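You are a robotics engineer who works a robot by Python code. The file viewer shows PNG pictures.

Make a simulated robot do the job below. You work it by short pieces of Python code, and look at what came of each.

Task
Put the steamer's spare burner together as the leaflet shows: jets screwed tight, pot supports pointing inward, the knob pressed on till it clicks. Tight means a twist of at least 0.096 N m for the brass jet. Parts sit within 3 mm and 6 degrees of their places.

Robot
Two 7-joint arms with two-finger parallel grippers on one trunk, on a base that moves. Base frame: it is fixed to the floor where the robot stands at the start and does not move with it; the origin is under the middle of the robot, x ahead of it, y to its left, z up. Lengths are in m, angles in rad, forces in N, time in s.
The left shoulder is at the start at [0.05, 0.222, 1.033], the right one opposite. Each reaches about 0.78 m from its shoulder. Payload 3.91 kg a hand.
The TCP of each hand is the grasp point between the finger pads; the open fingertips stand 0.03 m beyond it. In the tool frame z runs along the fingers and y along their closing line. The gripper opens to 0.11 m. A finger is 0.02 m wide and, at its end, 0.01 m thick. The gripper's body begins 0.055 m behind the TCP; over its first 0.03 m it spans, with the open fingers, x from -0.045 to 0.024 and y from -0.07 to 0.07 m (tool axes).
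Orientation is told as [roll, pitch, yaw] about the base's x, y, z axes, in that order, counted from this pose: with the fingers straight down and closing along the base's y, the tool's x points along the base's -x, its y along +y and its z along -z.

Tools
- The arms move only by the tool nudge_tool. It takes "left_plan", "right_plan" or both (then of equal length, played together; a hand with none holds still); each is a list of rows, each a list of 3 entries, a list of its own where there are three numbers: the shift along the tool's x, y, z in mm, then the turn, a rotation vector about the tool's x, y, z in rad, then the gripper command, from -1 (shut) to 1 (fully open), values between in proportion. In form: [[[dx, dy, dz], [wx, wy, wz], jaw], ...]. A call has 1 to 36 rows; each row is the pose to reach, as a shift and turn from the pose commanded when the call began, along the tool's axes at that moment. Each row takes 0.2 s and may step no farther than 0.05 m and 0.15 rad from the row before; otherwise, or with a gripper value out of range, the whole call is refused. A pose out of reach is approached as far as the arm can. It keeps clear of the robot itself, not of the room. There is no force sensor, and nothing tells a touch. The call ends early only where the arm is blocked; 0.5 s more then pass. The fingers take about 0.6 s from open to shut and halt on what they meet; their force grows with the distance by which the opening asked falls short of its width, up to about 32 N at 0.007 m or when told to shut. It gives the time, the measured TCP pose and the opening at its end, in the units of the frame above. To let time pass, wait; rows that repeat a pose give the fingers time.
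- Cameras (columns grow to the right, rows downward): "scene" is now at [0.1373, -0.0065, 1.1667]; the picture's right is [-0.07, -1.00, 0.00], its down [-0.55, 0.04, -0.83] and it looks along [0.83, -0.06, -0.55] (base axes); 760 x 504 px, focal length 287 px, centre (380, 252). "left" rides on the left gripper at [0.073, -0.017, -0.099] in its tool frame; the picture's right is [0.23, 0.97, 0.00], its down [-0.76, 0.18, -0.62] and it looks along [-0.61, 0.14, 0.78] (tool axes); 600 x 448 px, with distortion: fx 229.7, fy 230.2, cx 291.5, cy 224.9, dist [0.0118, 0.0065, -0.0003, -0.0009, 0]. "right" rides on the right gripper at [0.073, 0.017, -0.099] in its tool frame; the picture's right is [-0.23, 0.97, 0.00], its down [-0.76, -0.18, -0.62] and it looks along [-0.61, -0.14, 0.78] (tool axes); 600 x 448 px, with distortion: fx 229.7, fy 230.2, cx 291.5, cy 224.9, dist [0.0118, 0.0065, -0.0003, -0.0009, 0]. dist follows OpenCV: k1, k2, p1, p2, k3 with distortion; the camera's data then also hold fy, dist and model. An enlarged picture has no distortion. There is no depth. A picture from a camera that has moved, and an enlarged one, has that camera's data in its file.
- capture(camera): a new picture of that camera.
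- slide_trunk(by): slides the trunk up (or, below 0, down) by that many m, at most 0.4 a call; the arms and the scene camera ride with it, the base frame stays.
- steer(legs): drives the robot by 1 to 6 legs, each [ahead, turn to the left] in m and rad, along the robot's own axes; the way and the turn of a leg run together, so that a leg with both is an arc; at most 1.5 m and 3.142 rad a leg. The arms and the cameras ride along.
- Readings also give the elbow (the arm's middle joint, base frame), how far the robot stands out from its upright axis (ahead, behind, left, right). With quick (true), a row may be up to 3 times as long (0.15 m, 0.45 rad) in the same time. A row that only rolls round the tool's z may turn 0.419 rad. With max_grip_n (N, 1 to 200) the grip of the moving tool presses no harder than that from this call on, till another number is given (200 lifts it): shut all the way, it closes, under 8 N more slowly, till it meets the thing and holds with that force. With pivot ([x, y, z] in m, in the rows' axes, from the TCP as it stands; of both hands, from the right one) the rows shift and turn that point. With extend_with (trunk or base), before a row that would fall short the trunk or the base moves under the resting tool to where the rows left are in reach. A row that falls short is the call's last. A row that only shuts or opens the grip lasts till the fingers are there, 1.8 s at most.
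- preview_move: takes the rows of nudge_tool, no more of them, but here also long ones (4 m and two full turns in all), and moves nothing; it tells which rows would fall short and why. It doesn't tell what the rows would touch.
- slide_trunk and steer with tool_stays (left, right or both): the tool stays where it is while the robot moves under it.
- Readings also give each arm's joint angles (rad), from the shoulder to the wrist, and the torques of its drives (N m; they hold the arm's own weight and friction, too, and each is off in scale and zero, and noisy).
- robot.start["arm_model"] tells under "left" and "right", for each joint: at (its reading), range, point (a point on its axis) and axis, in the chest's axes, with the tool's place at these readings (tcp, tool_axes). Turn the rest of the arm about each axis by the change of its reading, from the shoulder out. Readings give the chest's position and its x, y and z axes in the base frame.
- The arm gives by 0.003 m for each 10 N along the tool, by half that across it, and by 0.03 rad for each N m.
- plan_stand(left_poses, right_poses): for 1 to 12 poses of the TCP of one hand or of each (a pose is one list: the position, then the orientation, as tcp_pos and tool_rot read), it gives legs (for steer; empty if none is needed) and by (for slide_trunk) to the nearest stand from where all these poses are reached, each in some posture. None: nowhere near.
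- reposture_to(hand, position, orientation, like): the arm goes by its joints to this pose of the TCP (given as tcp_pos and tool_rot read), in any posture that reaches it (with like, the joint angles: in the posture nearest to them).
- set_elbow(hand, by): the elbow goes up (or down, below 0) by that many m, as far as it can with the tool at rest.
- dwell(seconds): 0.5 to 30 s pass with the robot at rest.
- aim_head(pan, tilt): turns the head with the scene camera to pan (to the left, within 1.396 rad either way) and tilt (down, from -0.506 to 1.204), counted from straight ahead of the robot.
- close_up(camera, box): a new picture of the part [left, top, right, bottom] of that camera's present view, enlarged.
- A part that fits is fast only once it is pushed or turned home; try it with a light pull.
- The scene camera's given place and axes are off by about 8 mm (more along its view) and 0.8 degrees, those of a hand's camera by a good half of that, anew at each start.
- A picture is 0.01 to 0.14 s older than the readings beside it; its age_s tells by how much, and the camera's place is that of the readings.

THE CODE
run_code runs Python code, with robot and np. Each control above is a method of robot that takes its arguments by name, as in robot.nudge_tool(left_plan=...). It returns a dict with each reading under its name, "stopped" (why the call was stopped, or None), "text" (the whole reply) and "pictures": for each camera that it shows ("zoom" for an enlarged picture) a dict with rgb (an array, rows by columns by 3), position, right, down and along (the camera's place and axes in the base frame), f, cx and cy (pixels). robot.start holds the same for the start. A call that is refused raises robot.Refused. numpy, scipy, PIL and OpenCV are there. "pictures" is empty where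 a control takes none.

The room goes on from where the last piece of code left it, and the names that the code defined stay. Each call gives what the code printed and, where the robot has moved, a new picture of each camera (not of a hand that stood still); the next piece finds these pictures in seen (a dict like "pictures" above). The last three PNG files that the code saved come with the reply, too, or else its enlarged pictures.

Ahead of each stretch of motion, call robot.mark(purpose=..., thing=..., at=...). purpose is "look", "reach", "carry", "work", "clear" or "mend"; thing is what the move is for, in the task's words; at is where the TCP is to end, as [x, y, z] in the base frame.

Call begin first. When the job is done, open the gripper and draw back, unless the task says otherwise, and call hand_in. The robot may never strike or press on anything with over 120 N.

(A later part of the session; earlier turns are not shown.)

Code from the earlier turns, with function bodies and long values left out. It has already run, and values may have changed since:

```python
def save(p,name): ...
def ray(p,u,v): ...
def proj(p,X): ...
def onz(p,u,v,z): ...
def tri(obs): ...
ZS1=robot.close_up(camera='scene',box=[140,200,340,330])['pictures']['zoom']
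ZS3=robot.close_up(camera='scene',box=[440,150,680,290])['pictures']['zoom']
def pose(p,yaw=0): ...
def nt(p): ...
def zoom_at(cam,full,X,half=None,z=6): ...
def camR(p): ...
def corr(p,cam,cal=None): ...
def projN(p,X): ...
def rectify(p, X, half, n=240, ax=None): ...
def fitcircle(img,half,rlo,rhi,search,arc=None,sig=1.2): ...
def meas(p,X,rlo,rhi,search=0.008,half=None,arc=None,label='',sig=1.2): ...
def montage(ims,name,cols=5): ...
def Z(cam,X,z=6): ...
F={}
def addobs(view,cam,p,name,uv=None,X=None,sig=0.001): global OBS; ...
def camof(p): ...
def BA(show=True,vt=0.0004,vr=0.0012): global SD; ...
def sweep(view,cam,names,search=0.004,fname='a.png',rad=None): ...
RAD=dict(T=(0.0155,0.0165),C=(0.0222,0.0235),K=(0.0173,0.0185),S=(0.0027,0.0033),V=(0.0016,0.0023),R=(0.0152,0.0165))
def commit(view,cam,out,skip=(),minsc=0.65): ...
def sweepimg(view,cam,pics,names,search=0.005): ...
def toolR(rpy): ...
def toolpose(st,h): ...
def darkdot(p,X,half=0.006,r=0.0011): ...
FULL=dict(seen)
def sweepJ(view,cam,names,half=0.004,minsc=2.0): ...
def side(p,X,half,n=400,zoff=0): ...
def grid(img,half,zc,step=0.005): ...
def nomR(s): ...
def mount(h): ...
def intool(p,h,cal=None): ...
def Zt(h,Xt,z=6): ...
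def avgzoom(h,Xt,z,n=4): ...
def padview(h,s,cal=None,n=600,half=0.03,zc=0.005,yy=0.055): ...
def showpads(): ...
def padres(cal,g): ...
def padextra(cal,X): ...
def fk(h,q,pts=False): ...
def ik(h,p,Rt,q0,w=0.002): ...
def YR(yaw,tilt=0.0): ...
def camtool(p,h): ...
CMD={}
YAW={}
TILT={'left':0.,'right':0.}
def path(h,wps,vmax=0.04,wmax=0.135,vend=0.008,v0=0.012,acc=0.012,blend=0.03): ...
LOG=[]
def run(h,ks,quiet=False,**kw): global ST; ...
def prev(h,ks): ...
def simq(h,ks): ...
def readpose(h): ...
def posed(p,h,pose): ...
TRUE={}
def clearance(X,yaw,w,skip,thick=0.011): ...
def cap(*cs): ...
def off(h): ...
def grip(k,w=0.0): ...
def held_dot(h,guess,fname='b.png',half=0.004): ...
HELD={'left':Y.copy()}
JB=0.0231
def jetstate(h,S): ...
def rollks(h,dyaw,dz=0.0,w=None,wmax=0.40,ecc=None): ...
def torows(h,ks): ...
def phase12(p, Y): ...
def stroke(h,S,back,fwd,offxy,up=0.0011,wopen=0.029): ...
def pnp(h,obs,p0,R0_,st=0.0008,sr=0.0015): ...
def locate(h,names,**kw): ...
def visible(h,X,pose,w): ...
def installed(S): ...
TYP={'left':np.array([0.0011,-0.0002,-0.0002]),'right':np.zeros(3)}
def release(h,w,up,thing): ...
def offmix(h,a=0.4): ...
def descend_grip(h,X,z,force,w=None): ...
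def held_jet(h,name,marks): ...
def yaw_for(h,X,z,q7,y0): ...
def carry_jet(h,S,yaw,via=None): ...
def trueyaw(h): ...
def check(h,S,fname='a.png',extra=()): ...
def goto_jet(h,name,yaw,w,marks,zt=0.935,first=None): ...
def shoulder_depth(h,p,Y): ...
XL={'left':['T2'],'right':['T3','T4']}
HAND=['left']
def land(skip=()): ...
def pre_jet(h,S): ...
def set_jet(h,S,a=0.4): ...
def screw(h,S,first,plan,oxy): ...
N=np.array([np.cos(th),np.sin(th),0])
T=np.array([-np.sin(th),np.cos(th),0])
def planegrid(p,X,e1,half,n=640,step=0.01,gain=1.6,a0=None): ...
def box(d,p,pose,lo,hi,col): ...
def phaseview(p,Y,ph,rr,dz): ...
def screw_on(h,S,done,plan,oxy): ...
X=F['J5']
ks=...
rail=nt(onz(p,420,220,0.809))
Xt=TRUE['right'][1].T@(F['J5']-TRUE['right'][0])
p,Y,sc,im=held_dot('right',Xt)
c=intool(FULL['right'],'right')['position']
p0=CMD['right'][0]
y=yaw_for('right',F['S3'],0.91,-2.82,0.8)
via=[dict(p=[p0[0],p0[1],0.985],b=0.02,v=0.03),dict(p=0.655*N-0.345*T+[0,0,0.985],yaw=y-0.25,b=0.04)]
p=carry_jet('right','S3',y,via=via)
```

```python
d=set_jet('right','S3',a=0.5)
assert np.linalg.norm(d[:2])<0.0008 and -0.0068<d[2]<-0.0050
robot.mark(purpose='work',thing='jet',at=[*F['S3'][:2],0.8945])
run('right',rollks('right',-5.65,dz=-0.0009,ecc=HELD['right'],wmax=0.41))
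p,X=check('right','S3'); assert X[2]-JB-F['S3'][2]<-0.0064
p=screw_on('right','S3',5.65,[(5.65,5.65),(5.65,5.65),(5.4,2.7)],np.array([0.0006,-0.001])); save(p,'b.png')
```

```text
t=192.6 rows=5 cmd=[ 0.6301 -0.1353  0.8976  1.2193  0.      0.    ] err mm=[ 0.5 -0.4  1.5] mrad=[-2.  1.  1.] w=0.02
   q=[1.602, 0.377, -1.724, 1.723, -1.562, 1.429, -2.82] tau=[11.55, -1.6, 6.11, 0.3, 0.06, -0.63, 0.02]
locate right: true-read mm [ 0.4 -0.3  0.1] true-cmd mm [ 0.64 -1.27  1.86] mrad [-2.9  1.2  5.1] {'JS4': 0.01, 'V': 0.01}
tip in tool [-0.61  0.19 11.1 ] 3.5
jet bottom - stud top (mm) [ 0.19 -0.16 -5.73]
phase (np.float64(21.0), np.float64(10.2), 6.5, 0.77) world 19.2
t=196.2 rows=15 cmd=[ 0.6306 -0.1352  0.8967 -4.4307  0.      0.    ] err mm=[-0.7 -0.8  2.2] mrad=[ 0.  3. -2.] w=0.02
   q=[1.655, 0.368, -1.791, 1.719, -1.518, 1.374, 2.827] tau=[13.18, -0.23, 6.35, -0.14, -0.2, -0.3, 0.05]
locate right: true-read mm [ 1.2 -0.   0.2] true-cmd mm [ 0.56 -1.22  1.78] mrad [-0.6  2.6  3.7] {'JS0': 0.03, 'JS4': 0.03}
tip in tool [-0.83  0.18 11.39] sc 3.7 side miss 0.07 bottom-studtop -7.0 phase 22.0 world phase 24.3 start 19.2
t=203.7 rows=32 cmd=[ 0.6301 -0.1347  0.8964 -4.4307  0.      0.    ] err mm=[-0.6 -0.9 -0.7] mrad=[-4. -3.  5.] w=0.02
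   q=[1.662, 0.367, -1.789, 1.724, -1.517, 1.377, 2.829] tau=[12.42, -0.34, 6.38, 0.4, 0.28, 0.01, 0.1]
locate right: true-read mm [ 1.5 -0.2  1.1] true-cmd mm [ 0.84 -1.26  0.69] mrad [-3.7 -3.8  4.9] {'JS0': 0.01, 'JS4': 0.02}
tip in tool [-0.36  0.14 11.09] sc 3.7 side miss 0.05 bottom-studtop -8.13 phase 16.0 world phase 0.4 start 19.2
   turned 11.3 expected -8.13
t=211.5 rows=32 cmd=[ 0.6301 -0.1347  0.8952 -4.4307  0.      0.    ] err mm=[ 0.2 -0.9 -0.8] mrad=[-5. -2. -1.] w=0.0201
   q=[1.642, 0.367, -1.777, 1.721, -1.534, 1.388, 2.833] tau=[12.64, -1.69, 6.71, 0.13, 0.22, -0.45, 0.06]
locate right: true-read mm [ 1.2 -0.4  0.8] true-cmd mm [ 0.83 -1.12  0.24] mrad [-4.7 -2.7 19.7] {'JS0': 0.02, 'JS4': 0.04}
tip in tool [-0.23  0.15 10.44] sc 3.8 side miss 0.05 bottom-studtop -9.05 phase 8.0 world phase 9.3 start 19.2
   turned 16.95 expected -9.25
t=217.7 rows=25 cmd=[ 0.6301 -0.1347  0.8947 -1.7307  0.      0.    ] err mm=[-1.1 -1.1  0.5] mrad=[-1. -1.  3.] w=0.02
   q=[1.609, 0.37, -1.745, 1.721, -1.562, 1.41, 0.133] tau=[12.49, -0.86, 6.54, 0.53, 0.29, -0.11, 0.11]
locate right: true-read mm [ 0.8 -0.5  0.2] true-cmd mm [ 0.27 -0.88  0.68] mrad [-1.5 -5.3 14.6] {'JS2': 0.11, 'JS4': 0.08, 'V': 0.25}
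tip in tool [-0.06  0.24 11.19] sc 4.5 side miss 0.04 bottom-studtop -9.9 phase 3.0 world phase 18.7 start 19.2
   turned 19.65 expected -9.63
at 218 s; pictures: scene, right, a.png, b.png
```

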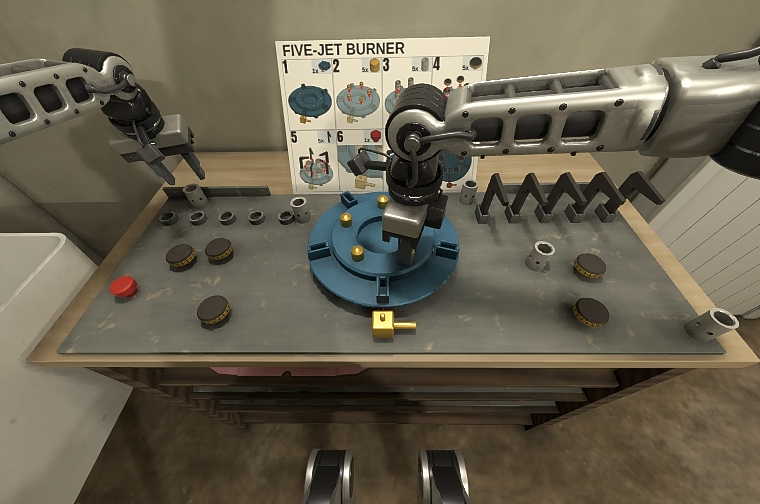

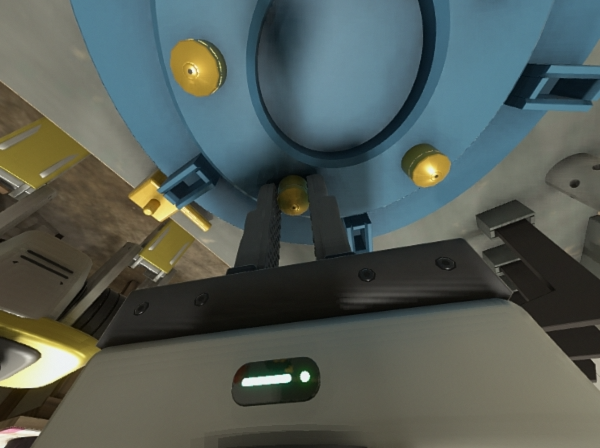

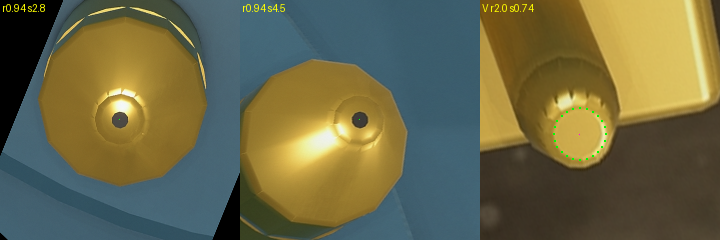

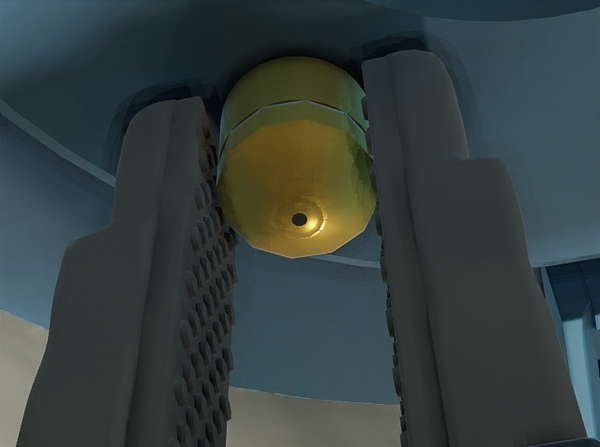

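```python
r=run('right',rollks('right',-0.75,wmax=0.3),max_grip_n=200)
p,X=check('right','S3')
for i in range(2):
    r=robot.dwell(seconds=0.5); ST=r; print(r['time'],r['right_joint torques'],r['right_joint angles'][6],r['right_tool_rot'])
p,X=check('right','S3')
for h in ('left','right'): print(h,[l[6][6] for l in LOG if l[0]==h])
```

```text
t=218.8 rows=4 cmd=[ 0.6301 -0.1347  0.8947 -2.4807  0.      0.    ] err mm=[0.6 0.5 0.1] mrad=[-1. -2. 10.] w=0.0202
   q=[1.637, 0.368, -1.765, 1.719, -1.536, 1.395, 0.873] tau=[12.73, -1.41, 6.41, 0.81, 0.45, -0.3, 0.34]
locate right: true-read mm [ 0.4 -1.   0.8] true-cmd mm [ 1.04 -0.26  0.85] mrad [-0.9 -2.2 17.4] {'JS2': 0.02, 'JS4': 0.03, 'T4': 0.02}
tip in tool [-0.82  0.23 11.08] sc 3.7 side miss 0.04 bottom-studtop -9.63 phase 20.0 world phase 18.9 start 19.2
219.3 [12.53, -0.8, 6.19, 0.96, 0.65, -0.07, 0.28] 0.88 [0.003, 0.003, -2.476]
219.8 [12.31, -0.89, 6.19, 0.98, 0.6, -0.05, 0.26] 0.88 [0.003, 0.004, -2.476]
locate right: true-read mm [ 0.6 -0.4  0.8] true-cmd mm [ 1.   -0.35  0.85] mrad [-0.1 -4.7  5.1] {'JS2': 0.03, 'JS4': 0.04, 'T4': 0.02}
tip in tool [-0.74  0.17 11.06] sc 3.8 side miss 0.06 bottom-studtop -9.61 phase 19.0 world phase 19.2 start 19.2
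left [-0.12, -0.21, -0.11, -0.09, -0.07, -0.19, -0.1, -0.2, -0.19, -0.17, -0.15, -0.23, -0.32, -0.28, -0.2, -0.17, -0.16, -0.13, -0.19, -0.21, -0.17, -0.16, -0.37, -0.1, -0.08, -0.11, -0.15, -0.11, -0.17, -0.19, -0.19, -0.17, -0.4, -0.18, -0.1]
right [0.08, 0.02, 0.03, 0.03, -0.04, 0.07, -0.03, 0.1, 0.18, 0.0, 0.08, 0.04, 0.07, 0.02, 0.05, 0.1, 0.06, 0.11, 0.34]
at 220 s; pictures: scene, right, a.png
```

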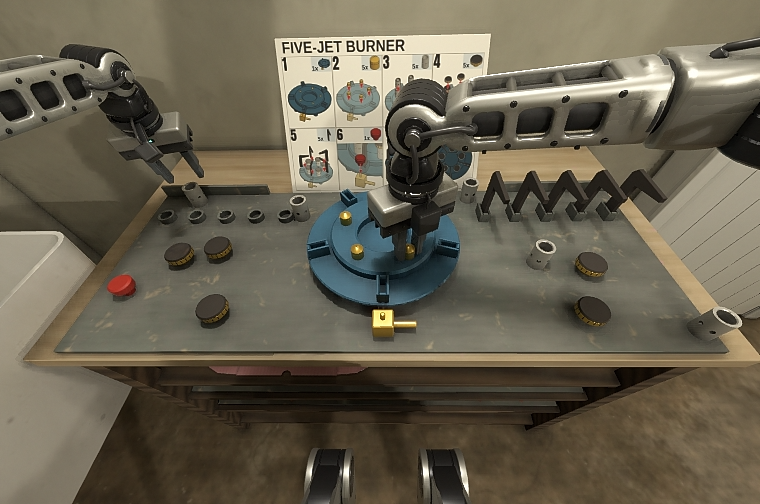

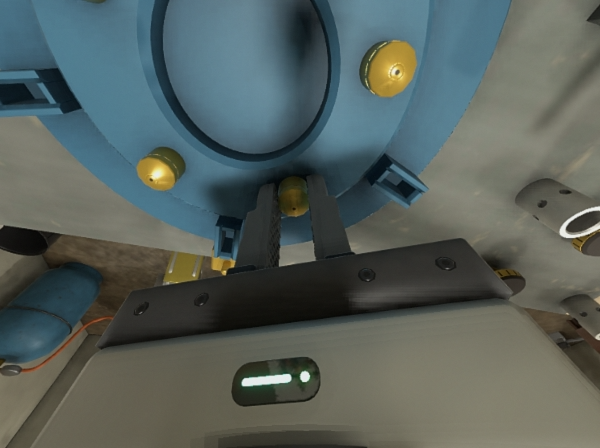

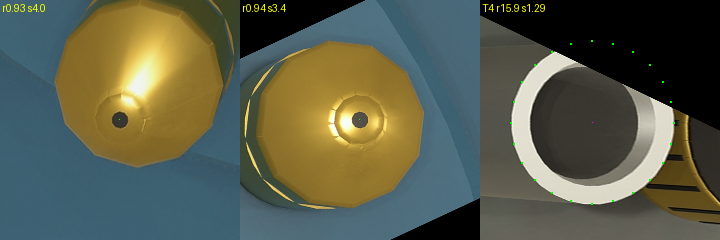

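```python
installed('S3')
release('right',0.034,0.03,'jet')
ZT=float(F['T4'][2]); print(ZT)
X=F['T4']; robot.mark(purpose='reach',thing='tube',at=[*X[:2],0.86])
p0=CMD['right'][0]
ks=path('right',[dict(p=p0+[0.0,-0.02,0.02],w=0.04,b=0.03),dict(p=[*X[:2],0.94],yaw=-2.93,w=0.048,b=0.03),dict(p=[*X[:2],0.899]-TYP['right'],v=0.02)],vend=0.003)
print(np.round([nt(k[:3]) for k in ks],3))
run('right',ks)
locate('right',['T4','T3','T5','CD','CE','JS4','JS3'],search=0.004)
```

```text
0.8550756930264028
[[ 0.59  -0.265  0.936]
 [ 0.59  -0.29   0.944]
 [ 0.595 -0.325  0.944]
 [ 0.599 -0.362  0.943]
 [ 0.604 -0.399  0.942]
 [ 0.608 -0.436  0.941]
 [ 0.612 -0.471  0.94 ]
 [ 0.614 -0.488  0.924]
 [ 0.614 -0.488  0.907]
 [ 0.614 -0.488  0.899]]
t=223.5 rows=10 cmd=[ 0.6965 -0.3602  0.8987 -2.93    0.      0.048 ] err mm=[-1.6 -1.2 -0.5] mrad=[-0. -4.  2.] w=0.0481
   q=[1.684, 1.011, -1.82, 1.824, -1.555, 1.407, 0.791] tau=[11.18, -0.48, 6.35, 0.64, 0.16, 0.1, 0.02]
locate right: true-read mm [-0.2 -0.2  0.1] true-cmd mm [-1.66 -0.96 -0.49] mrad [-0.9 -3.5  1.4] {'T4': 0.01, 'CD': 0.18}
at 223 s; pictures: scene, right, a.png
```

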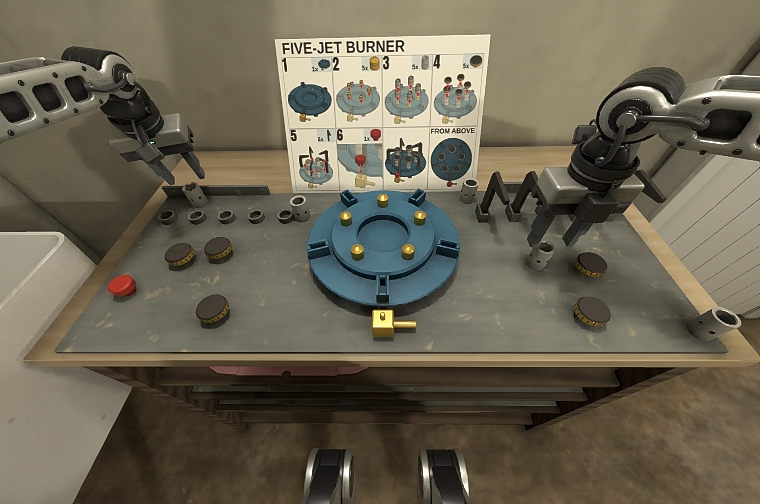

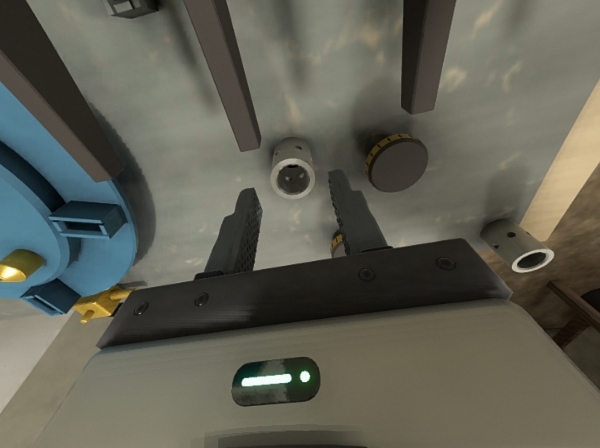

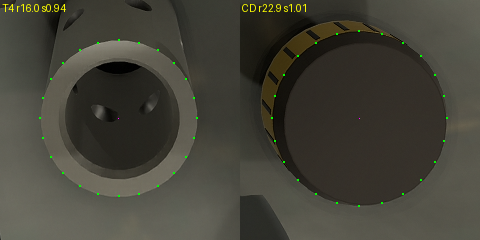

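```python
TH=0.046; ZPL=0.8614
def held_circle(h,Xw,rr,search=0.004,z=3.2,arc=None):
    full=posed(FULL[h],h,TRUE[h]); p=posed(zoom_at(h,full,Xw,z=z),h,TRUE[h])
    Y,r_,sc,im=meas(p,Xw,*rr,search=search,half=rr[1]+search+0.004,arc=arc); return Y,r_,sc,im,p
def held_tube(h,name,marks):
    locate(h,marks,search=0.004,fname='x.png')
    Y,r_,sc,im,p=held_circle(h,F[name],RAD['T']); im.save('a.png')
    HELD[h]=TRUE[h][1].T@(Y-TRUE[h][0]); HB[h]=TRUE[h][1].T@(Y-[0,0,TH]-TRUE[h][0])
    print('moved',np.round((Y-F[name])*1000,1),'r',round(r_*1000,2),round(sc,2),'top in tool',np.round(HELD[h]*1000,2))
    assert sc>0.5 and 0.030<ST[h+'_gripper_width']<0.034
    del F[name]
HB={}
def partstate(h,X,rr=None):
    p1,R1=TRUE[h]; top=p1+R1@HELD[h]; bot=p1+R1@HB[h]; s=''
    if rr is not None:
        Y,r_,sc,im,p=held_circle(h,top,rr); im.save('b.png'); s=f'top seen at {np.round((Y-top)*1000,2)} r {r_*1000:.2f} sc {sc:.2f}'
    print('part bottom - target (mm)',np.round((bot-X)*1000,2),s); return bot-X
def seatpt(S,z): return np.array([*F[S][:2],z])
def carry_tube(h,S,yaw,via,zhover=0.891,ztrav=0.012):
    Rt=YR(yaw,TILT[h]); end=seatpt(S,zhover)-Rt@HB[h]-TYP[h]
    robot.mark(purpose='carry',thing='tube',at=list(seatpt(S,ZPL)-Rt@HB[h]))
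    run(h,path(h,via+[dict(p=end+[0,0,ztrav+0.012],yaw=yaw,b=0.02),dict(p=end,v=0.015)],vend=0.003,wmax=0.145))
    locate(h,land([S]),hide=(0.016,0.0,0.056),search=0.004)
    return partstate(h,seatpt(S,ZPL),RAD['T'])
descend_grip('right',F['T4'],0.862,20)
held_tube('right','T4',['T3','T5','CD','CE','JS4','JS3'])
p0=CMD['right'][0]
d=carry_tube('right','S4',-1.9,[dict(p=[p0[0],p0[1],0.965],b=0.035)])
```

```text
t=225.5 rows=5 cmd=[ 0.6975 -0.3601  0.862  -2.93    0.      0.    ] err mm=[-1.3 -2.5  0.1] mrad=[-0. -3.  4.] w=0.0317
   q=[1.602, 0.993, -1.845, 1.787, -1.611, 1.326, 0.782] tau=[10.91, -0.08, 6.13, 0.87, 0.07, -0.06, 0.01]
locate right: true-read mm [ 0.1 -0.1  0. ] true-cmd mm [-0.36 -2.08 -1.14] mrad [-0.1 -4.   2.9] {'CD': 0.15}
moved [ 0.3 -1.4  0. ] r 15.82 0.85 top in tool [0.4  0.25 5.8 ]
t=228.4 rows=13 cmd=[ 0.7112 -0.1448  0.9425 -1.9     0.      0.    ] err mm=[ 0.   0.7 -1.3] mrad=[4. 5. 0.] w=0.0314
   q=[1.672, 0.347, -1.689, 1.405, -1.459, 1.503, 0.007] tau=[15.36, 0.07, 6.6, 0.2, 0.03, -0.13, 0.07]
locate right: true-read mm [ 1.1 -0.8  1.7] true-cmd mm [ 0.98 -0.19  0.47] mrad [3.8 2.6 0.4] {'JS0': 0.06, 'JS2': 0.08, 'JS3': 0.12, 'V': 0.31, 'T3': 0.0}
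part bottom - target (mm) [ 0.04  0.81 29.77] top seen at [-0.03  0.    0.  ] r 15.84 sc 0.91
at 228 s; pictures: scene, right, x.png, a.png, b.png
```

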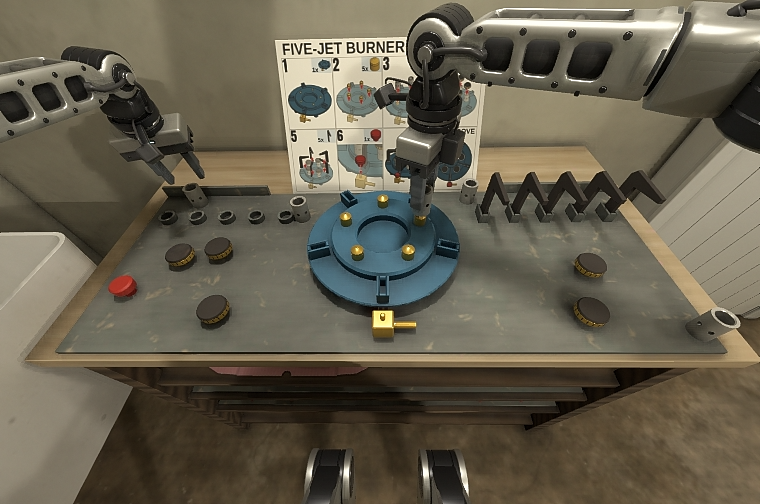

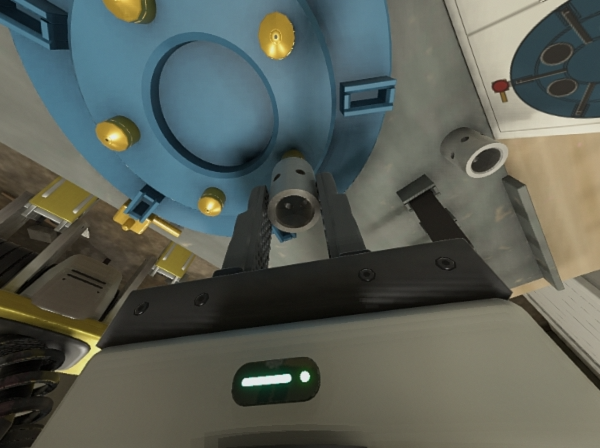

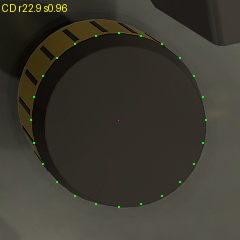

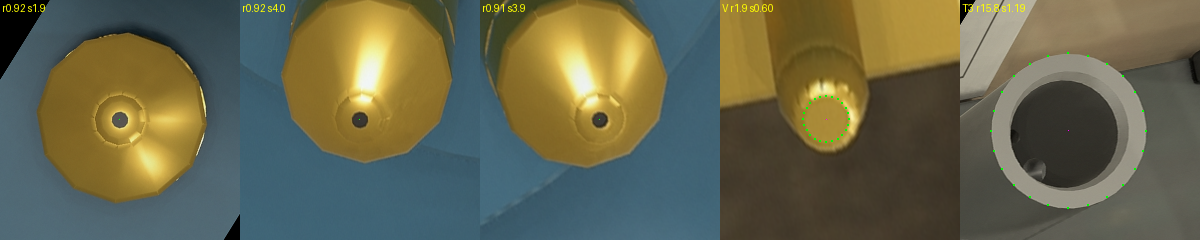

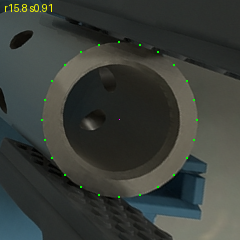

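```python
def set_part(h,X,press,a=0.5,v=0.008,rr=None,marks=None,hide=None,vfirst=0.006):
    Rt=CMD[h][1]; tgt=X-[0,0,press]-Rt@HB[h]-offmix(h,a); p0=CMD[h][0]
    run(h,path(h,[dict(p=[tgt[0],tgt[1],p0[2]-0.005],b=0.003,v=vfirst),dict(p=tgt,v=v)],vend=0.0015,v0=0.004,acc=0.004))
    locate(h,marks,hide=hide,search=0.004)
    return partstate(h,X,rr)
d=set_part('right',seatpt('S4',ZPL),0.0013,rr=RAD['T'],marks=land(['S4']),hide=(0.016,0.0,0.056))
```

```text
t=229.7 rows=5 cmd=[ 0.7111 -0.1451  0.9115 -1.9     0.      0.    ] err mm=[-0.1 -0.1  1.3] mrad=[ 1.  2. -2.] w=0.0314
   q=[1.623, 0.349, -1.714, 1.407, -1.499, 1.452, 0.012] tau=[12.68, -1.28, 5.18, 0.01, 0.15, -0.18, 0.07]
locate right: true-read mm [ 0.3 -0.5  0.9] true-cmd mm [ 0.38 -0.69  1.93] mrad [ 3.6  0.9 -0.9] {'JS0': 0.08, 'JS2': 0.16, 'JS3': 0.12, 'V': 0.67, 'T3': 0.06}
part bottom - target (mm) [-0.55 -0.01  0.25] top seen at [-0.03 -0.04  0.  ] r 15.85 sc 1.01
at 230 s; pictures: scene, right, a.png, b.png
```

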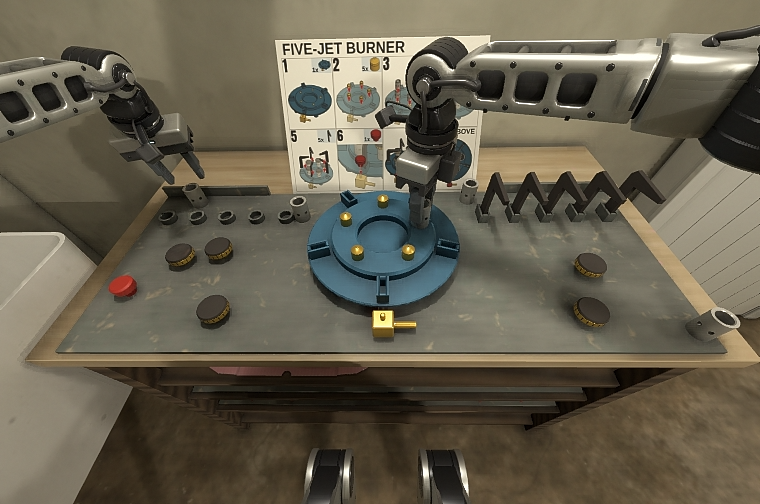

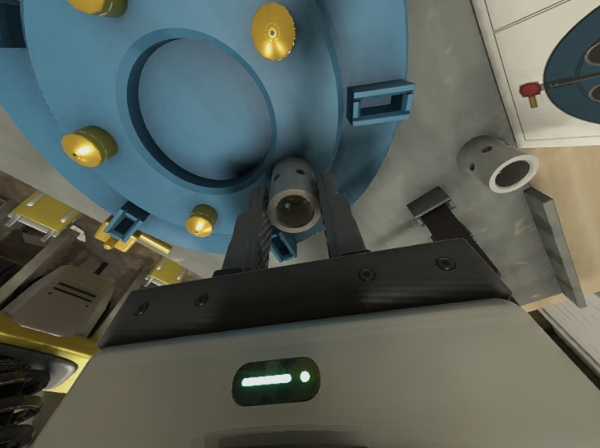

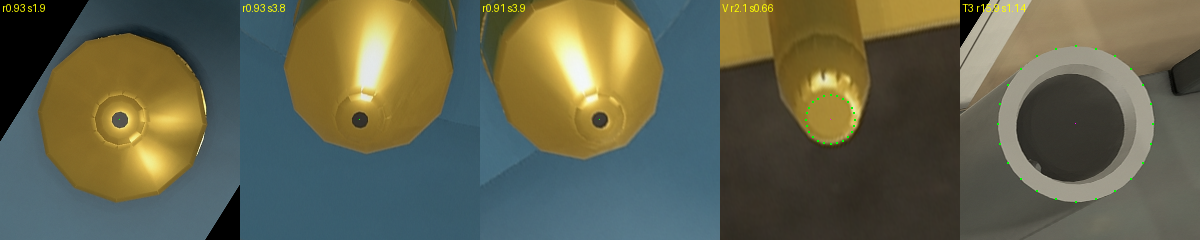

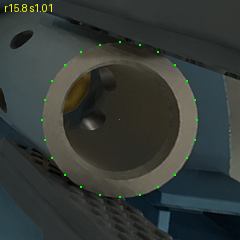

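```python
TUBED=set(); CAPPED=set()
def tubed(S): TUBED.add(S); F['T'+S]=seatpt(S,ZPL+TH)
def land(skip=()): return ['J'+s for s in ('S0','S1','S2','S3','S4') if s not in skip and s not in TUBED]+['T'+s for s in TUBED if s not in skip and s not in CAPPED]+[k for k in XL[HAND[0]] if k in F]
release('right',0.044,0.035,'tube'); tubed('S4')
X=F['T3']; robot.mark(purpose='reach',thing='tube',at=[*X[:2],0.862])
p0=CMD['right'][0]
ks=path('right',[dict(p=p0+[0.012,-0.004,0.025],yaw=-1.7,b=0.02),dict(p=[X[0]-0.003,X[1]+0.002,0.972],yaw=0.1,w=0.046,b=0.025),dict(p=[*X[:2],0.899]-TYP['right'],v=0.02)],vend=0.003,wmax=0.145)
print(np.round([[*nt(k[:3]),k[3]] for k in ks],3)); prev('right',ks)
```

```text
[[ 0.673 -0.282  0.954 -1.837]
 [ 0.679 -0.285  0.967 -1.734]
 [ 0.687 -0.292  0.972 -1.597]
 [ 0.696 -0.301  0.972 -1.457]
 [ 0.704 -0.309  0.972 -1.316]
 [ 0.713 -0.318  0.972 -1.176]
 [ 0.721 -0.326  0.972 -1.035]
 [ 0.73  -0.335  0.972 -0.895]
 [ 0.738 -0.343  0.972 -0.754]
 [ 0.747 -0.352  0.972 -0.614]
 [ 0.755 -0.361  0.972 -0.474]
 [ 0.764 -0.369  0.972 -0.333]
 [ 0.772 -0.378  0.972 -0.193]
 [ 0.781 -0.386  0.972 -0.052]
 [ 0.789 -0.394  0.967  0.071]
 [ 0.791 -0.396  0.945  0.1  ]
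 [ 0.791 -0.397  0.925  0.1  ]
 [ 0.792 -0.397  0.907  0.1  ]
 [ 0.792 -0.397  0.899  0.1  ]]
19 rows: every row is in reach
at 231 s; pictures: scene, right
```

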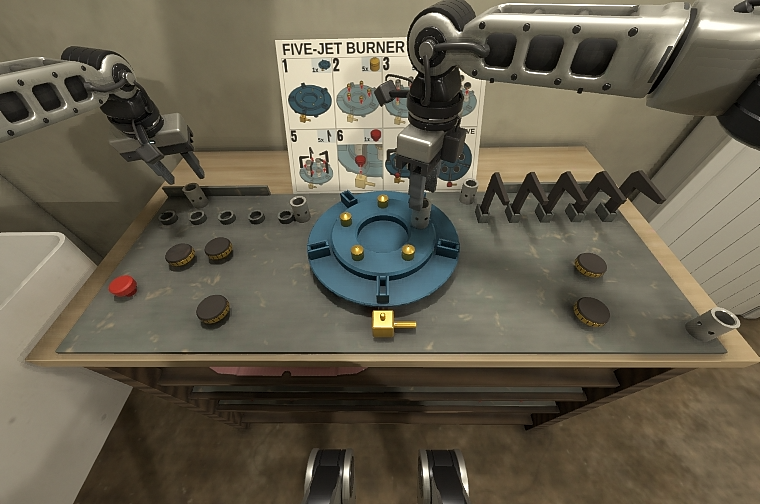

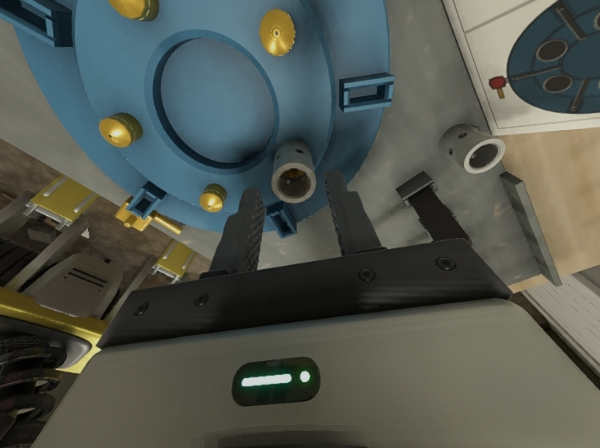

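```python
run('right',ks)
locate('right',['T3','JS0','TS4','JS3'],search=0.004)
assert np.linalg.norm(off('right'))<0.005
Y,r_,sc,im,p=held_circle('right',F['T3'],RAD['T']); print(Y-F['T3'],sc); assert sc>0.55 and np.linalg.norm(Y-F['T3'])<0.002
descend_grip('right',F['T3'],0.862,20)
held_tube('right','T3',['JS0','TS4','JS3'])
p0=CMD['right'][0]
d=carry_tube('right','S0',0.35,[dict(p=[p0[0],p0[1],0.965],b=0.025)])
```

```text
t=235.4 rows=19 cmd=[ 0.8539 -0.2368  0.8987  0.1     0.      0.046 ] err mm=[-0.9 -0.4 -0.3] mrad=[-6.  4. -1.] w=0.0456
   q=[1.529, 0.234, -1.632, 0.614, -1.538, 1.501, -2.66] tau=[16.68, -0.83, 3.76, 0.27, 0.07, -0.11, 0.01]
locate right: true-read mm [ 1.1 -0.2  0.6] true-cmd mm [ 0.63 -0.69  0.47] mrad [-5.2  2.6 -1.8] {'T3': 0.02}
[-0.      0.0001  0.    ] 0.911378627334281
t=237.4 rows=5 cmd=[ 0.8539 -0.2368  0.8616  0.1     0.      0.    ] err mm=[ 0.3 -0.7 -0.4] mrad=[-6.  4. -1.] w=0.0315
   q=[1.464, 0.206, -1.641, 0.557, -1.55, 1.438, -2.688] tau=[16.64, -0.18, 3.65, 0.48, 0.18, -0.06, -0.01]
locate right: true-read mm [0. 0. 0.] true-cmd mm [-0.32 -0.26 -0.83] mrad [-5.5  3.8 -1. ] {}
moved [-1.8  0.5  0. ] r 15.81 0.67 top in tool [0.71 0.15 5.69]
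t=240.0 rows=11 cmd=[ 0.7466 -0.0703  0.9424  0.35    0.      0.    ] err mm=[ 1.1 -0.2  1.6] mrad=[-3.  4. -2.] w=0.0315
   q=[1.621, 0.021, -1.632, 0.899, -1.492, 1.559, -2.412] tau=[16.04, -0.21, 5.15, 0.48, 0.04, -0.06, 0.07]
locate right: true-read mm [ 1.6 -0.9  0.3] true-cmd mm [ 2.78 -0.79  1.02] mrad [-3.3  4.4  6.4] {'JS1': 0.02, 'TS4': 0.01}
part bottom - target (mm) [ 1.75 -0.16 30.33] top seen at [0.   0.03 0.  ] r 15.79 sc 0.89
at 240 s; pictures: scene, right, a.png, b.png
```

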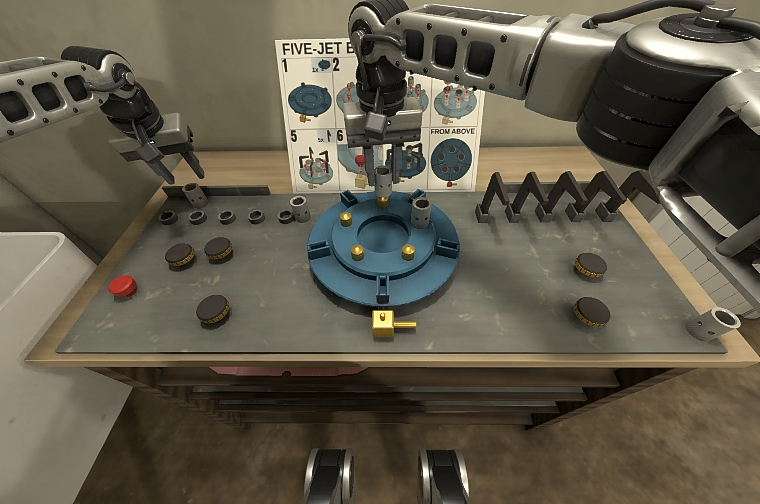

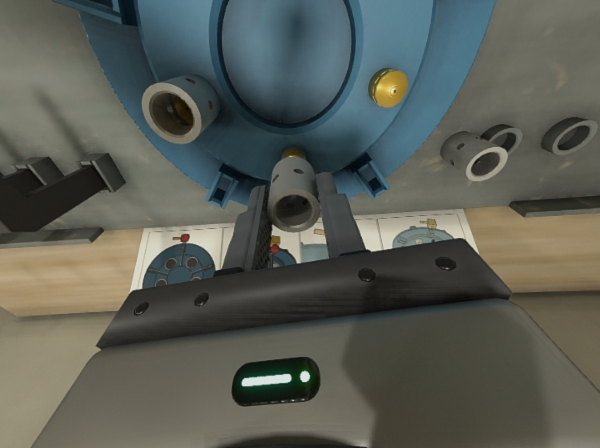

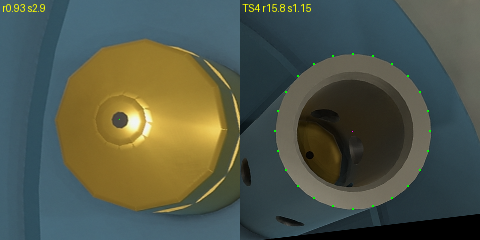

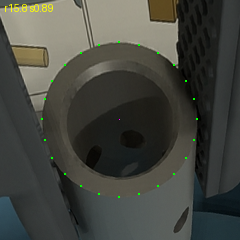

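```python
BIAS={'left':np.array([0.0005,-0.0005,0.0005]),'right':np.array([0.0007,-0.0004,0.0007])}
_rp=readpose
def readpose(h):
    p,R_=_rp(h); return p+BIAS[h],R_
def scene_update(names,search=0.003,fname='x.png',minsc=0.6):
    cap('scene'); ims=[]
    for k in names:
        p=Z('scene',F[k]); rr=RAD[k[0]]; Y,r_,sc,im=meas(p,F[k],*rr,search=search,label=k,half=rr[1]+search+0.004); ims.append(im)
        print(k,np.round((Y-F[k])[:2]*1000,2),round(r_*1000,2),round(sc,2),end=' | ')
        if sc>minsc: F[k]=Y
    print(); montage(ims,fname,cols=6)
scene_update(['TS4'])
def slide_held(h,dz):
    c=intool(FULL[h],h)['position']; Y=HELD[h]; Y2=c+(Y-c)*(Y[2]+dz-c[2])/(Y[2]-c[2]); HB[h]=HB[h]+Y2-Y; HELD[h]=Y2
slide_held('right',0.0007)
XL['right']=['T2','T5']
locate('right',land(['S0']),hide=(0.016,0.0,0.056),search=0.004); partstate('right',seatpt('S0',ZPL))
d=set_part('right',seatpt('S0',ZPL),0.0011,a=0.6,rr=RAD['T'],marks=land(['S0']),hide=(0.016,0.0,0.056))
```

```text
TS4 [-1.39 -0.38] 15.94 1.04 | 
locate right: true-read mm [ 0.3 -1.1 -0.2] true-cmd mm [ 2.14 -1.46  1.17] mrad [-3.   4.7 -2.9] {'JS1': 0.14, 'TS4': 0.06, 'T2': 0.08}
part bottom - target (mm) [ 1.58 -0.74 29.77] 
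t=241.1 rows=5 cmd=[ 0.7453 -0.07    0.9119  0.35    0.      0.    ] err mm=[-0.6 -0.3  1.4] mrad=[-2.  2. -2.] w=0.0315
   q=[1.573, 0.024, -1.655, 0.916, -1.518, 1.508, -2.398] tau=[14.7, -1.03, 4.66, 0.42, 0.06, -0.19, 0.08]
locate right: true-read mm [ 0.2 -1.1  0.3] true-cmd mm [ 0.78 -1.34  2.05] mrad [-2.8  3.5 -3.6] {'JS1': 0.11, 'TS4': 0.06, 'T2': 0.07}
part bottom - target (mm) [-1.01 -0.29  0.13] top seen at [-0.01  0.07  0.  ] r 15.89 sc 0.62
at 241 s; pictures: scene, right, x.png, a.png, b.png
```

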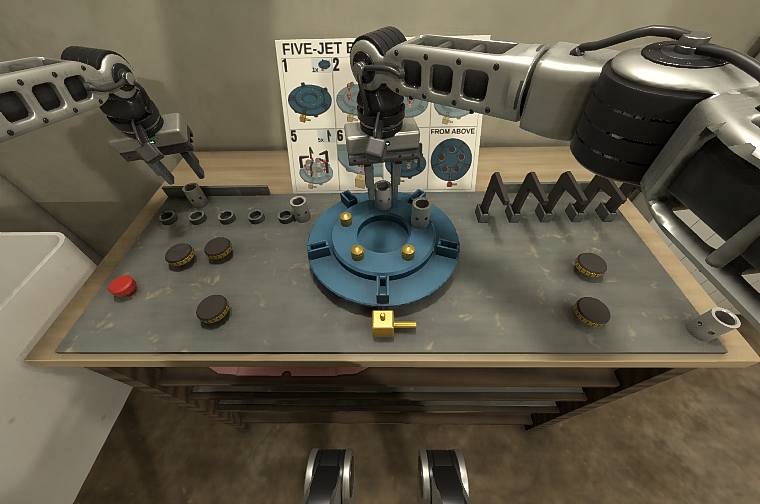

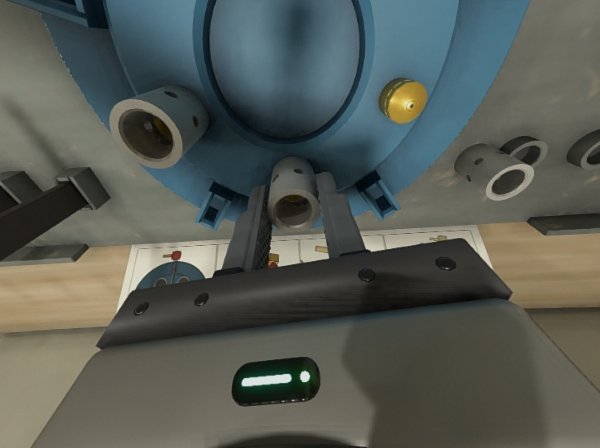

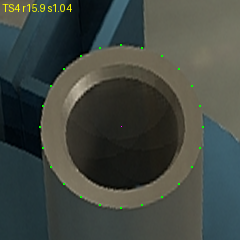

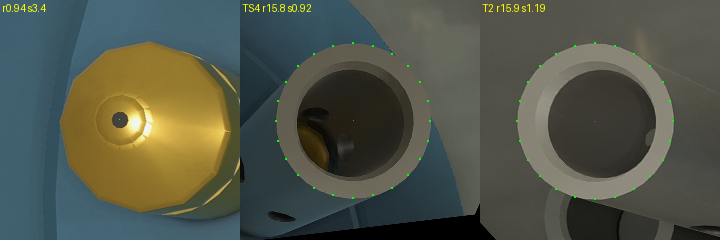

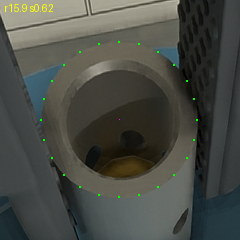

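```python
release('right',0.044,0.035,'tube'); tubed('S0')
X=F['T5']; robot.mark(purpose='reach',thing='tube',at=[*X[:2],0.862])
p0=CMD['right'][0]
ks=path('right',[dict(p=p0+[-0.008,-0.012,0.025],b=0.02),dict(p=0.57*N-0.50*T+[0,0,0.972],yaw=-0.2,w=0.048,b=0.05),dict(p=[*X[:2],0.94],yaw=-0.5,b=0.035),dict(p=[*X[:2],0.899]-TYP['right'],v=0.02)],vend=0.003)
print(simq('right',ks)); run('right',ks)
locate('right',['T5','CD','CE'],search=0.004)
assert np.linalg.norm(off('right'))<0.005
Y,r_,sc,im,p=held_circle('right',F['T5'],RAD['T']); print(Y-F['T5'],sc); assert sc>0.55 and np.linalg.norm(Y-F['T5'])<0.002
scene_update(['TS0','TS4'])
descend_grip('right',F['T5'],0.862,20)
held_tube('right','T5',['CD','CE'])
p0=CMD['right'][0]
d=carry_tube('right','S3',0.3,[dict(p=[p0[0],p0[1],0.955],b=0.05)])
```

```text
(array([ 1.6238,  1.7271, -1.7348,  1.9496, -1.62  ,  1.4701, -2.2163]), np.float64(8.032267470167706e-07))
t=246.5 rows=17 cmd=[ 0.6078 -0.5832  0.8987 -0.5     0.      0.048 ] err mm=[-0.3 -1.3  1.9] mrad=[-0. -4.  1.] w=0.0473
   q=[1.576, 1.737, -1.67, 1.955, -1.609, 1.478, -2.22] tau=[3.54, 0.15, 5.92, 0.96, 0.04, -0.12, -0.02]
locate right: true-read mm [-0.7  0.2 -0.2] true-cmd mm [-0.65 -1.07  2.1 ] mrad [-0.2 -4.3  1.7] {'T5': 0.01, 'CD': 0.4}
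[0. 0. 0.] 0.7888826677127008
TS0 [-1.6  -0.24] 15.89 0.93 | TS4 [-0.2   0.01] 15.95 1.65 | 
t=248.7 rows=5 cmd=[ 0.6084 -0.583   0.861  -0.5     0.      0.    ] err mm=[0.8 0.6 1.4] mrad=[ 2. -5.  1.] w=0.0316
   q=[1.503, 1.703, -1.738, 1.927, -1.646, 1.344, -2.211] tau=[4.09, 0.43, 5.97, 0.75, 0.15, -0.02, 0.02]
locate right: true-read mm [-0.1  0.1 -0. ] true-cmd mm [0.84 0.43 1.64] mrad [ 2.1 -3.7  0.8] {'CD': 0.17}
moved [0.8 1.3 0. ] r 15.98 0.73 top in tool [-0.21  0.03  7.57]
t=252.3 rows=16 cmd=[ 0.6298 -0.1348  0.9443  0.3     0.      0.    ] err mm=[-0.8 -0.5 -0.8] mrad=[-4. -1.  0.] w=0.0314
   q=[1.644, 0.382, -1.634, 1.731, -1.513, 1.529, -1.895] tau=[13.11, 0.14, 6.63, 0.51, 0.1, -0.09, 0.03]
locate right: true-read mm [ 0.7  0.6 -0. ] true-cmd mm [ 0.42 -0.53 -1.24] mrad [-3.9 -1.9 -0.7] {'JS1': 0.04, 'JS2': 0.05}
part bottom - target (mm) [-0.28  0.06 28.06] top seen at [0.08 0.11 0.  ] r 15.88 sc 0.67
at 252 s; pictures: scene, right, x.png, a.png, b.png
```

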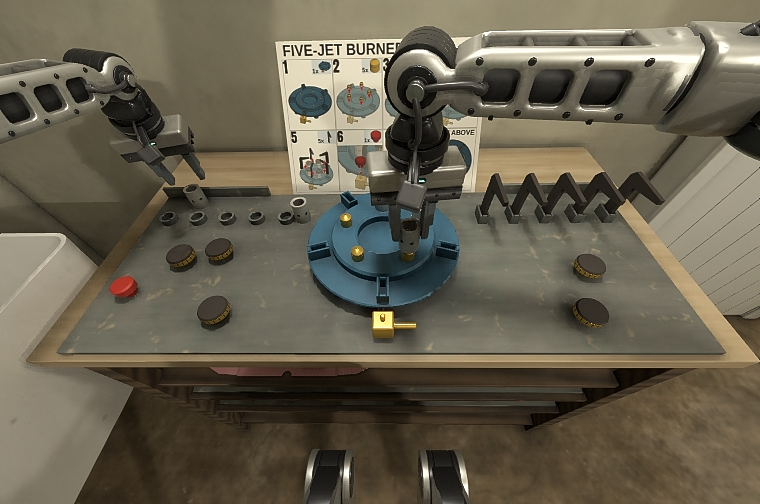

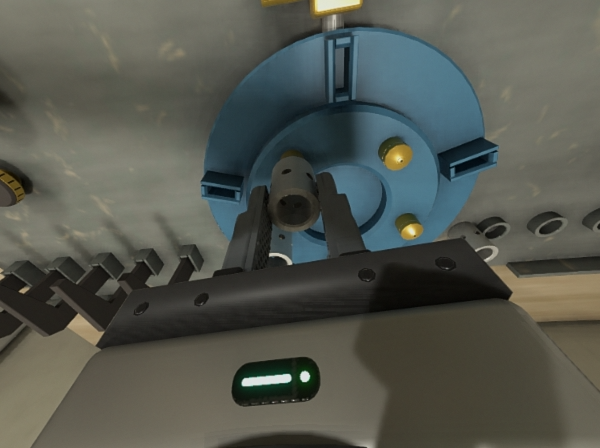

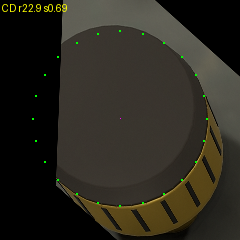

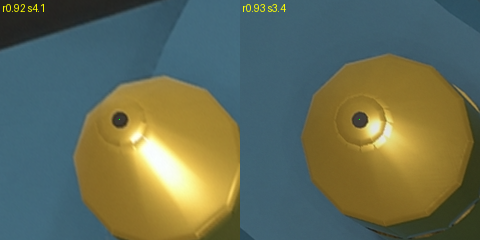

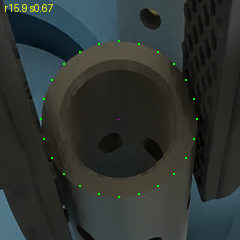

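```python
d=set_part('right',seatpt('S3',ZPL),0.0012,a=0.4,rr=RAD['T'],marks=land(['S3']),hide=(0.016,0.0,0.056))
assert abs(d[2])<0.0015
release('right',0.044,0.035,'tube'); tubed('S3')
cap('scene')
ims=[]
for k,pic in [('CE',corr(ZS3,'scene')),('CC',corr(ZS1,'scene')),('K',corr(ZS1,'scene'))]:
    d=F[k]-pic['position']; print(k,'tan elev',-d[2]/np.hypot(*d[:2]))
    ims.append(grid(side(pic,F[k],0.035,n=490,zoff=-0.012),0.035,F[k][2]-0.012))
montage(ims,'c.png')
```

```text
t=253.7 rows=5 cmd=[ 0.6299 -0.1349  0.9141  0.3     0.      0.    ] err mm=[-0.  -1.4 -0.3] mrad=[-2. -4. -2.] w=0.0314
   q=[1.595, 0.382, -1.667, 1.73, -1.566, 1.484, -1.894] tau=[13.15, -0.34, 6.51, 0.26, 0.12, -0.02, 0.01]
locate right: true-read mm [0.2 0.3 0.3] true-cmd mm [ 0.68 -1.12  0.56] mrad [-2.4 -3.  -2. ] {'JS2': 0.01}
part bottom - target (mm) [ 0.19 -0.56 -0.33] top seen at [0.08 0.12 0.  ] r 15.88 sc 0.72
CE tan elev 0.5350015060564587
CC tan elev 0.6273652006587034
K tan elev 0.6628933235292634
at 255 s; pictures: scene, right, a.png, b.png, c.png
```

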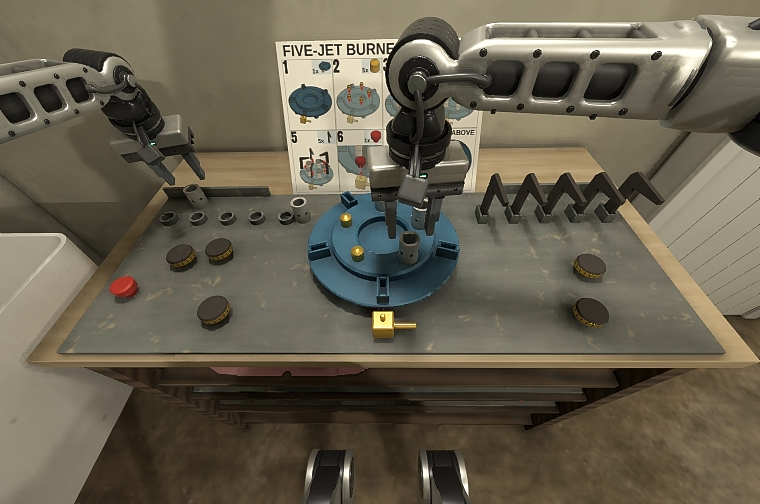

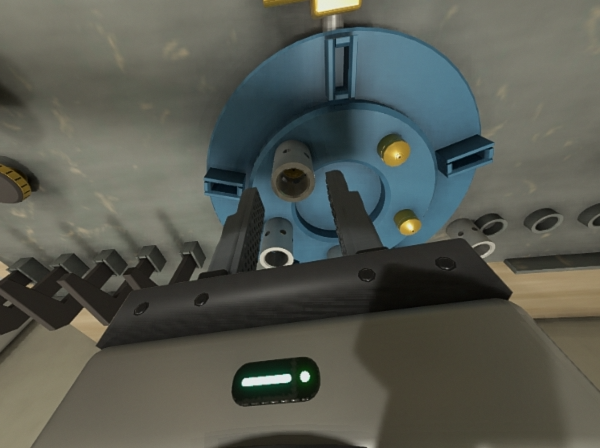

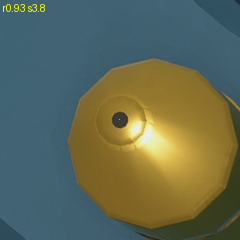

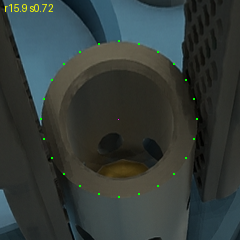

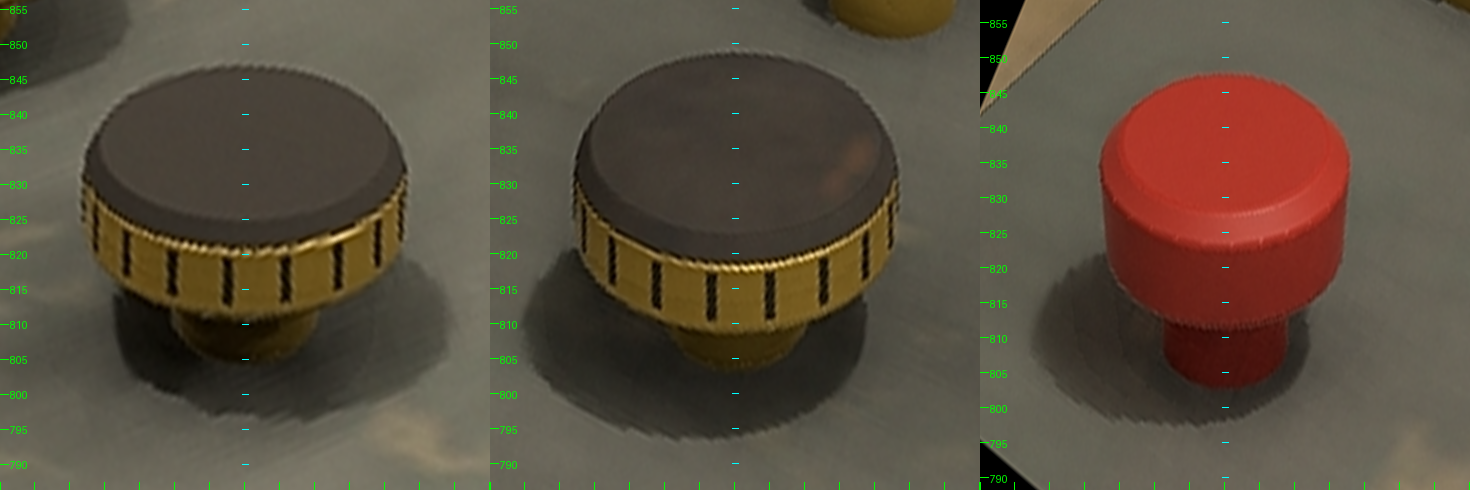

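```python
X=F['CD']; robot.mark(purpose='reach',thing='cap',at=[*X[:2],0.849])
p0=CMD['right'][0]
ks=path('right',[dict(p=p0+[0,-0.02,0.015],b=0.02),dict(p=[*X[:2],0.955],yaw=0.19,w=0.062,b=0.05),dict(p=[*X[:2],0.88]-TYP['right'],v=0.022)],vend=0.003)
print(np.round([[*nt(k[:3]),k[3]] for k in ks],3))
run('right',ks)
locate('right',['CD','CE'],search=0.004)
HAND[0]='left'
scene_update(['TS0','TS4','TS3','T2'])
locate('left',['T1','R1','R2','R3','R5'])
```

```text
[[ 0.589 -0.267  0.959  0.3  ]
 [ 0.589 -0.294  0.963  0.292]
 [ 0.59  -0.331  0.962  0.279]
 [ 0.591 -0.369  0.961  0.265]
 [ 0.592 -0.407  0.96   0.251]
 [ 0.593 -0.445  0.959  0.237]
 [ 0.594 -0.482  0.958  0.223]
 [ 0.595 -0.52   0.957  0.208]
 [ 0.596 -0.555  0.95   0.196]
 [ 0.596 -0.569  0.928  0.19 ]
 [ 0.596 -0.57   0.906  0.19 ]
 [ 0.596 -0.569  0.888  0.19 ]
 [ 0.596 -0.569  0.88   0.19 ]]
t=258.3 rows=13 cmd=[ 0.6947 -0.4435  0.8797  0.19    0.      0.062 ] err mm=[ 0.6 -1.4  2.8] mrad=[-2. -5.  5.] w=0.0614
   q=[1.564, 1.22, -1.731, 1.794, -1.613, 1.407, -2.559] tau=[9.22, 0.12, 6.45, 0.81, 0.09, -0.02, 0.06]
locate right: true-read mm [-0.2  0.1 -0.1] true-cmd mm [ 1.23 -1.68  2.52] mrad [-1.4 -3.7  4.4] {'CD': 0.37}
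TS0 [0.53 0.06] 15.91 0.91 | TS4 [ 0.42 -0.04] 15.98 1.62 | TS3 [-0.4  -0.66] 15.96 1.68 | T2 [0.21 0.26] 15.98 1.28 | 
locate left: true-read mm [ 0.7 -1.3 -0.9] true-cmd mm [ 1.45 -0.97 -0.09] mrad [-2.9 -0.3  1.3] {'T1': 0.05, 'R1': 0.1, 'R5': 0.08}
at 258 s; pictures: scene, right, x.png, a.png
```

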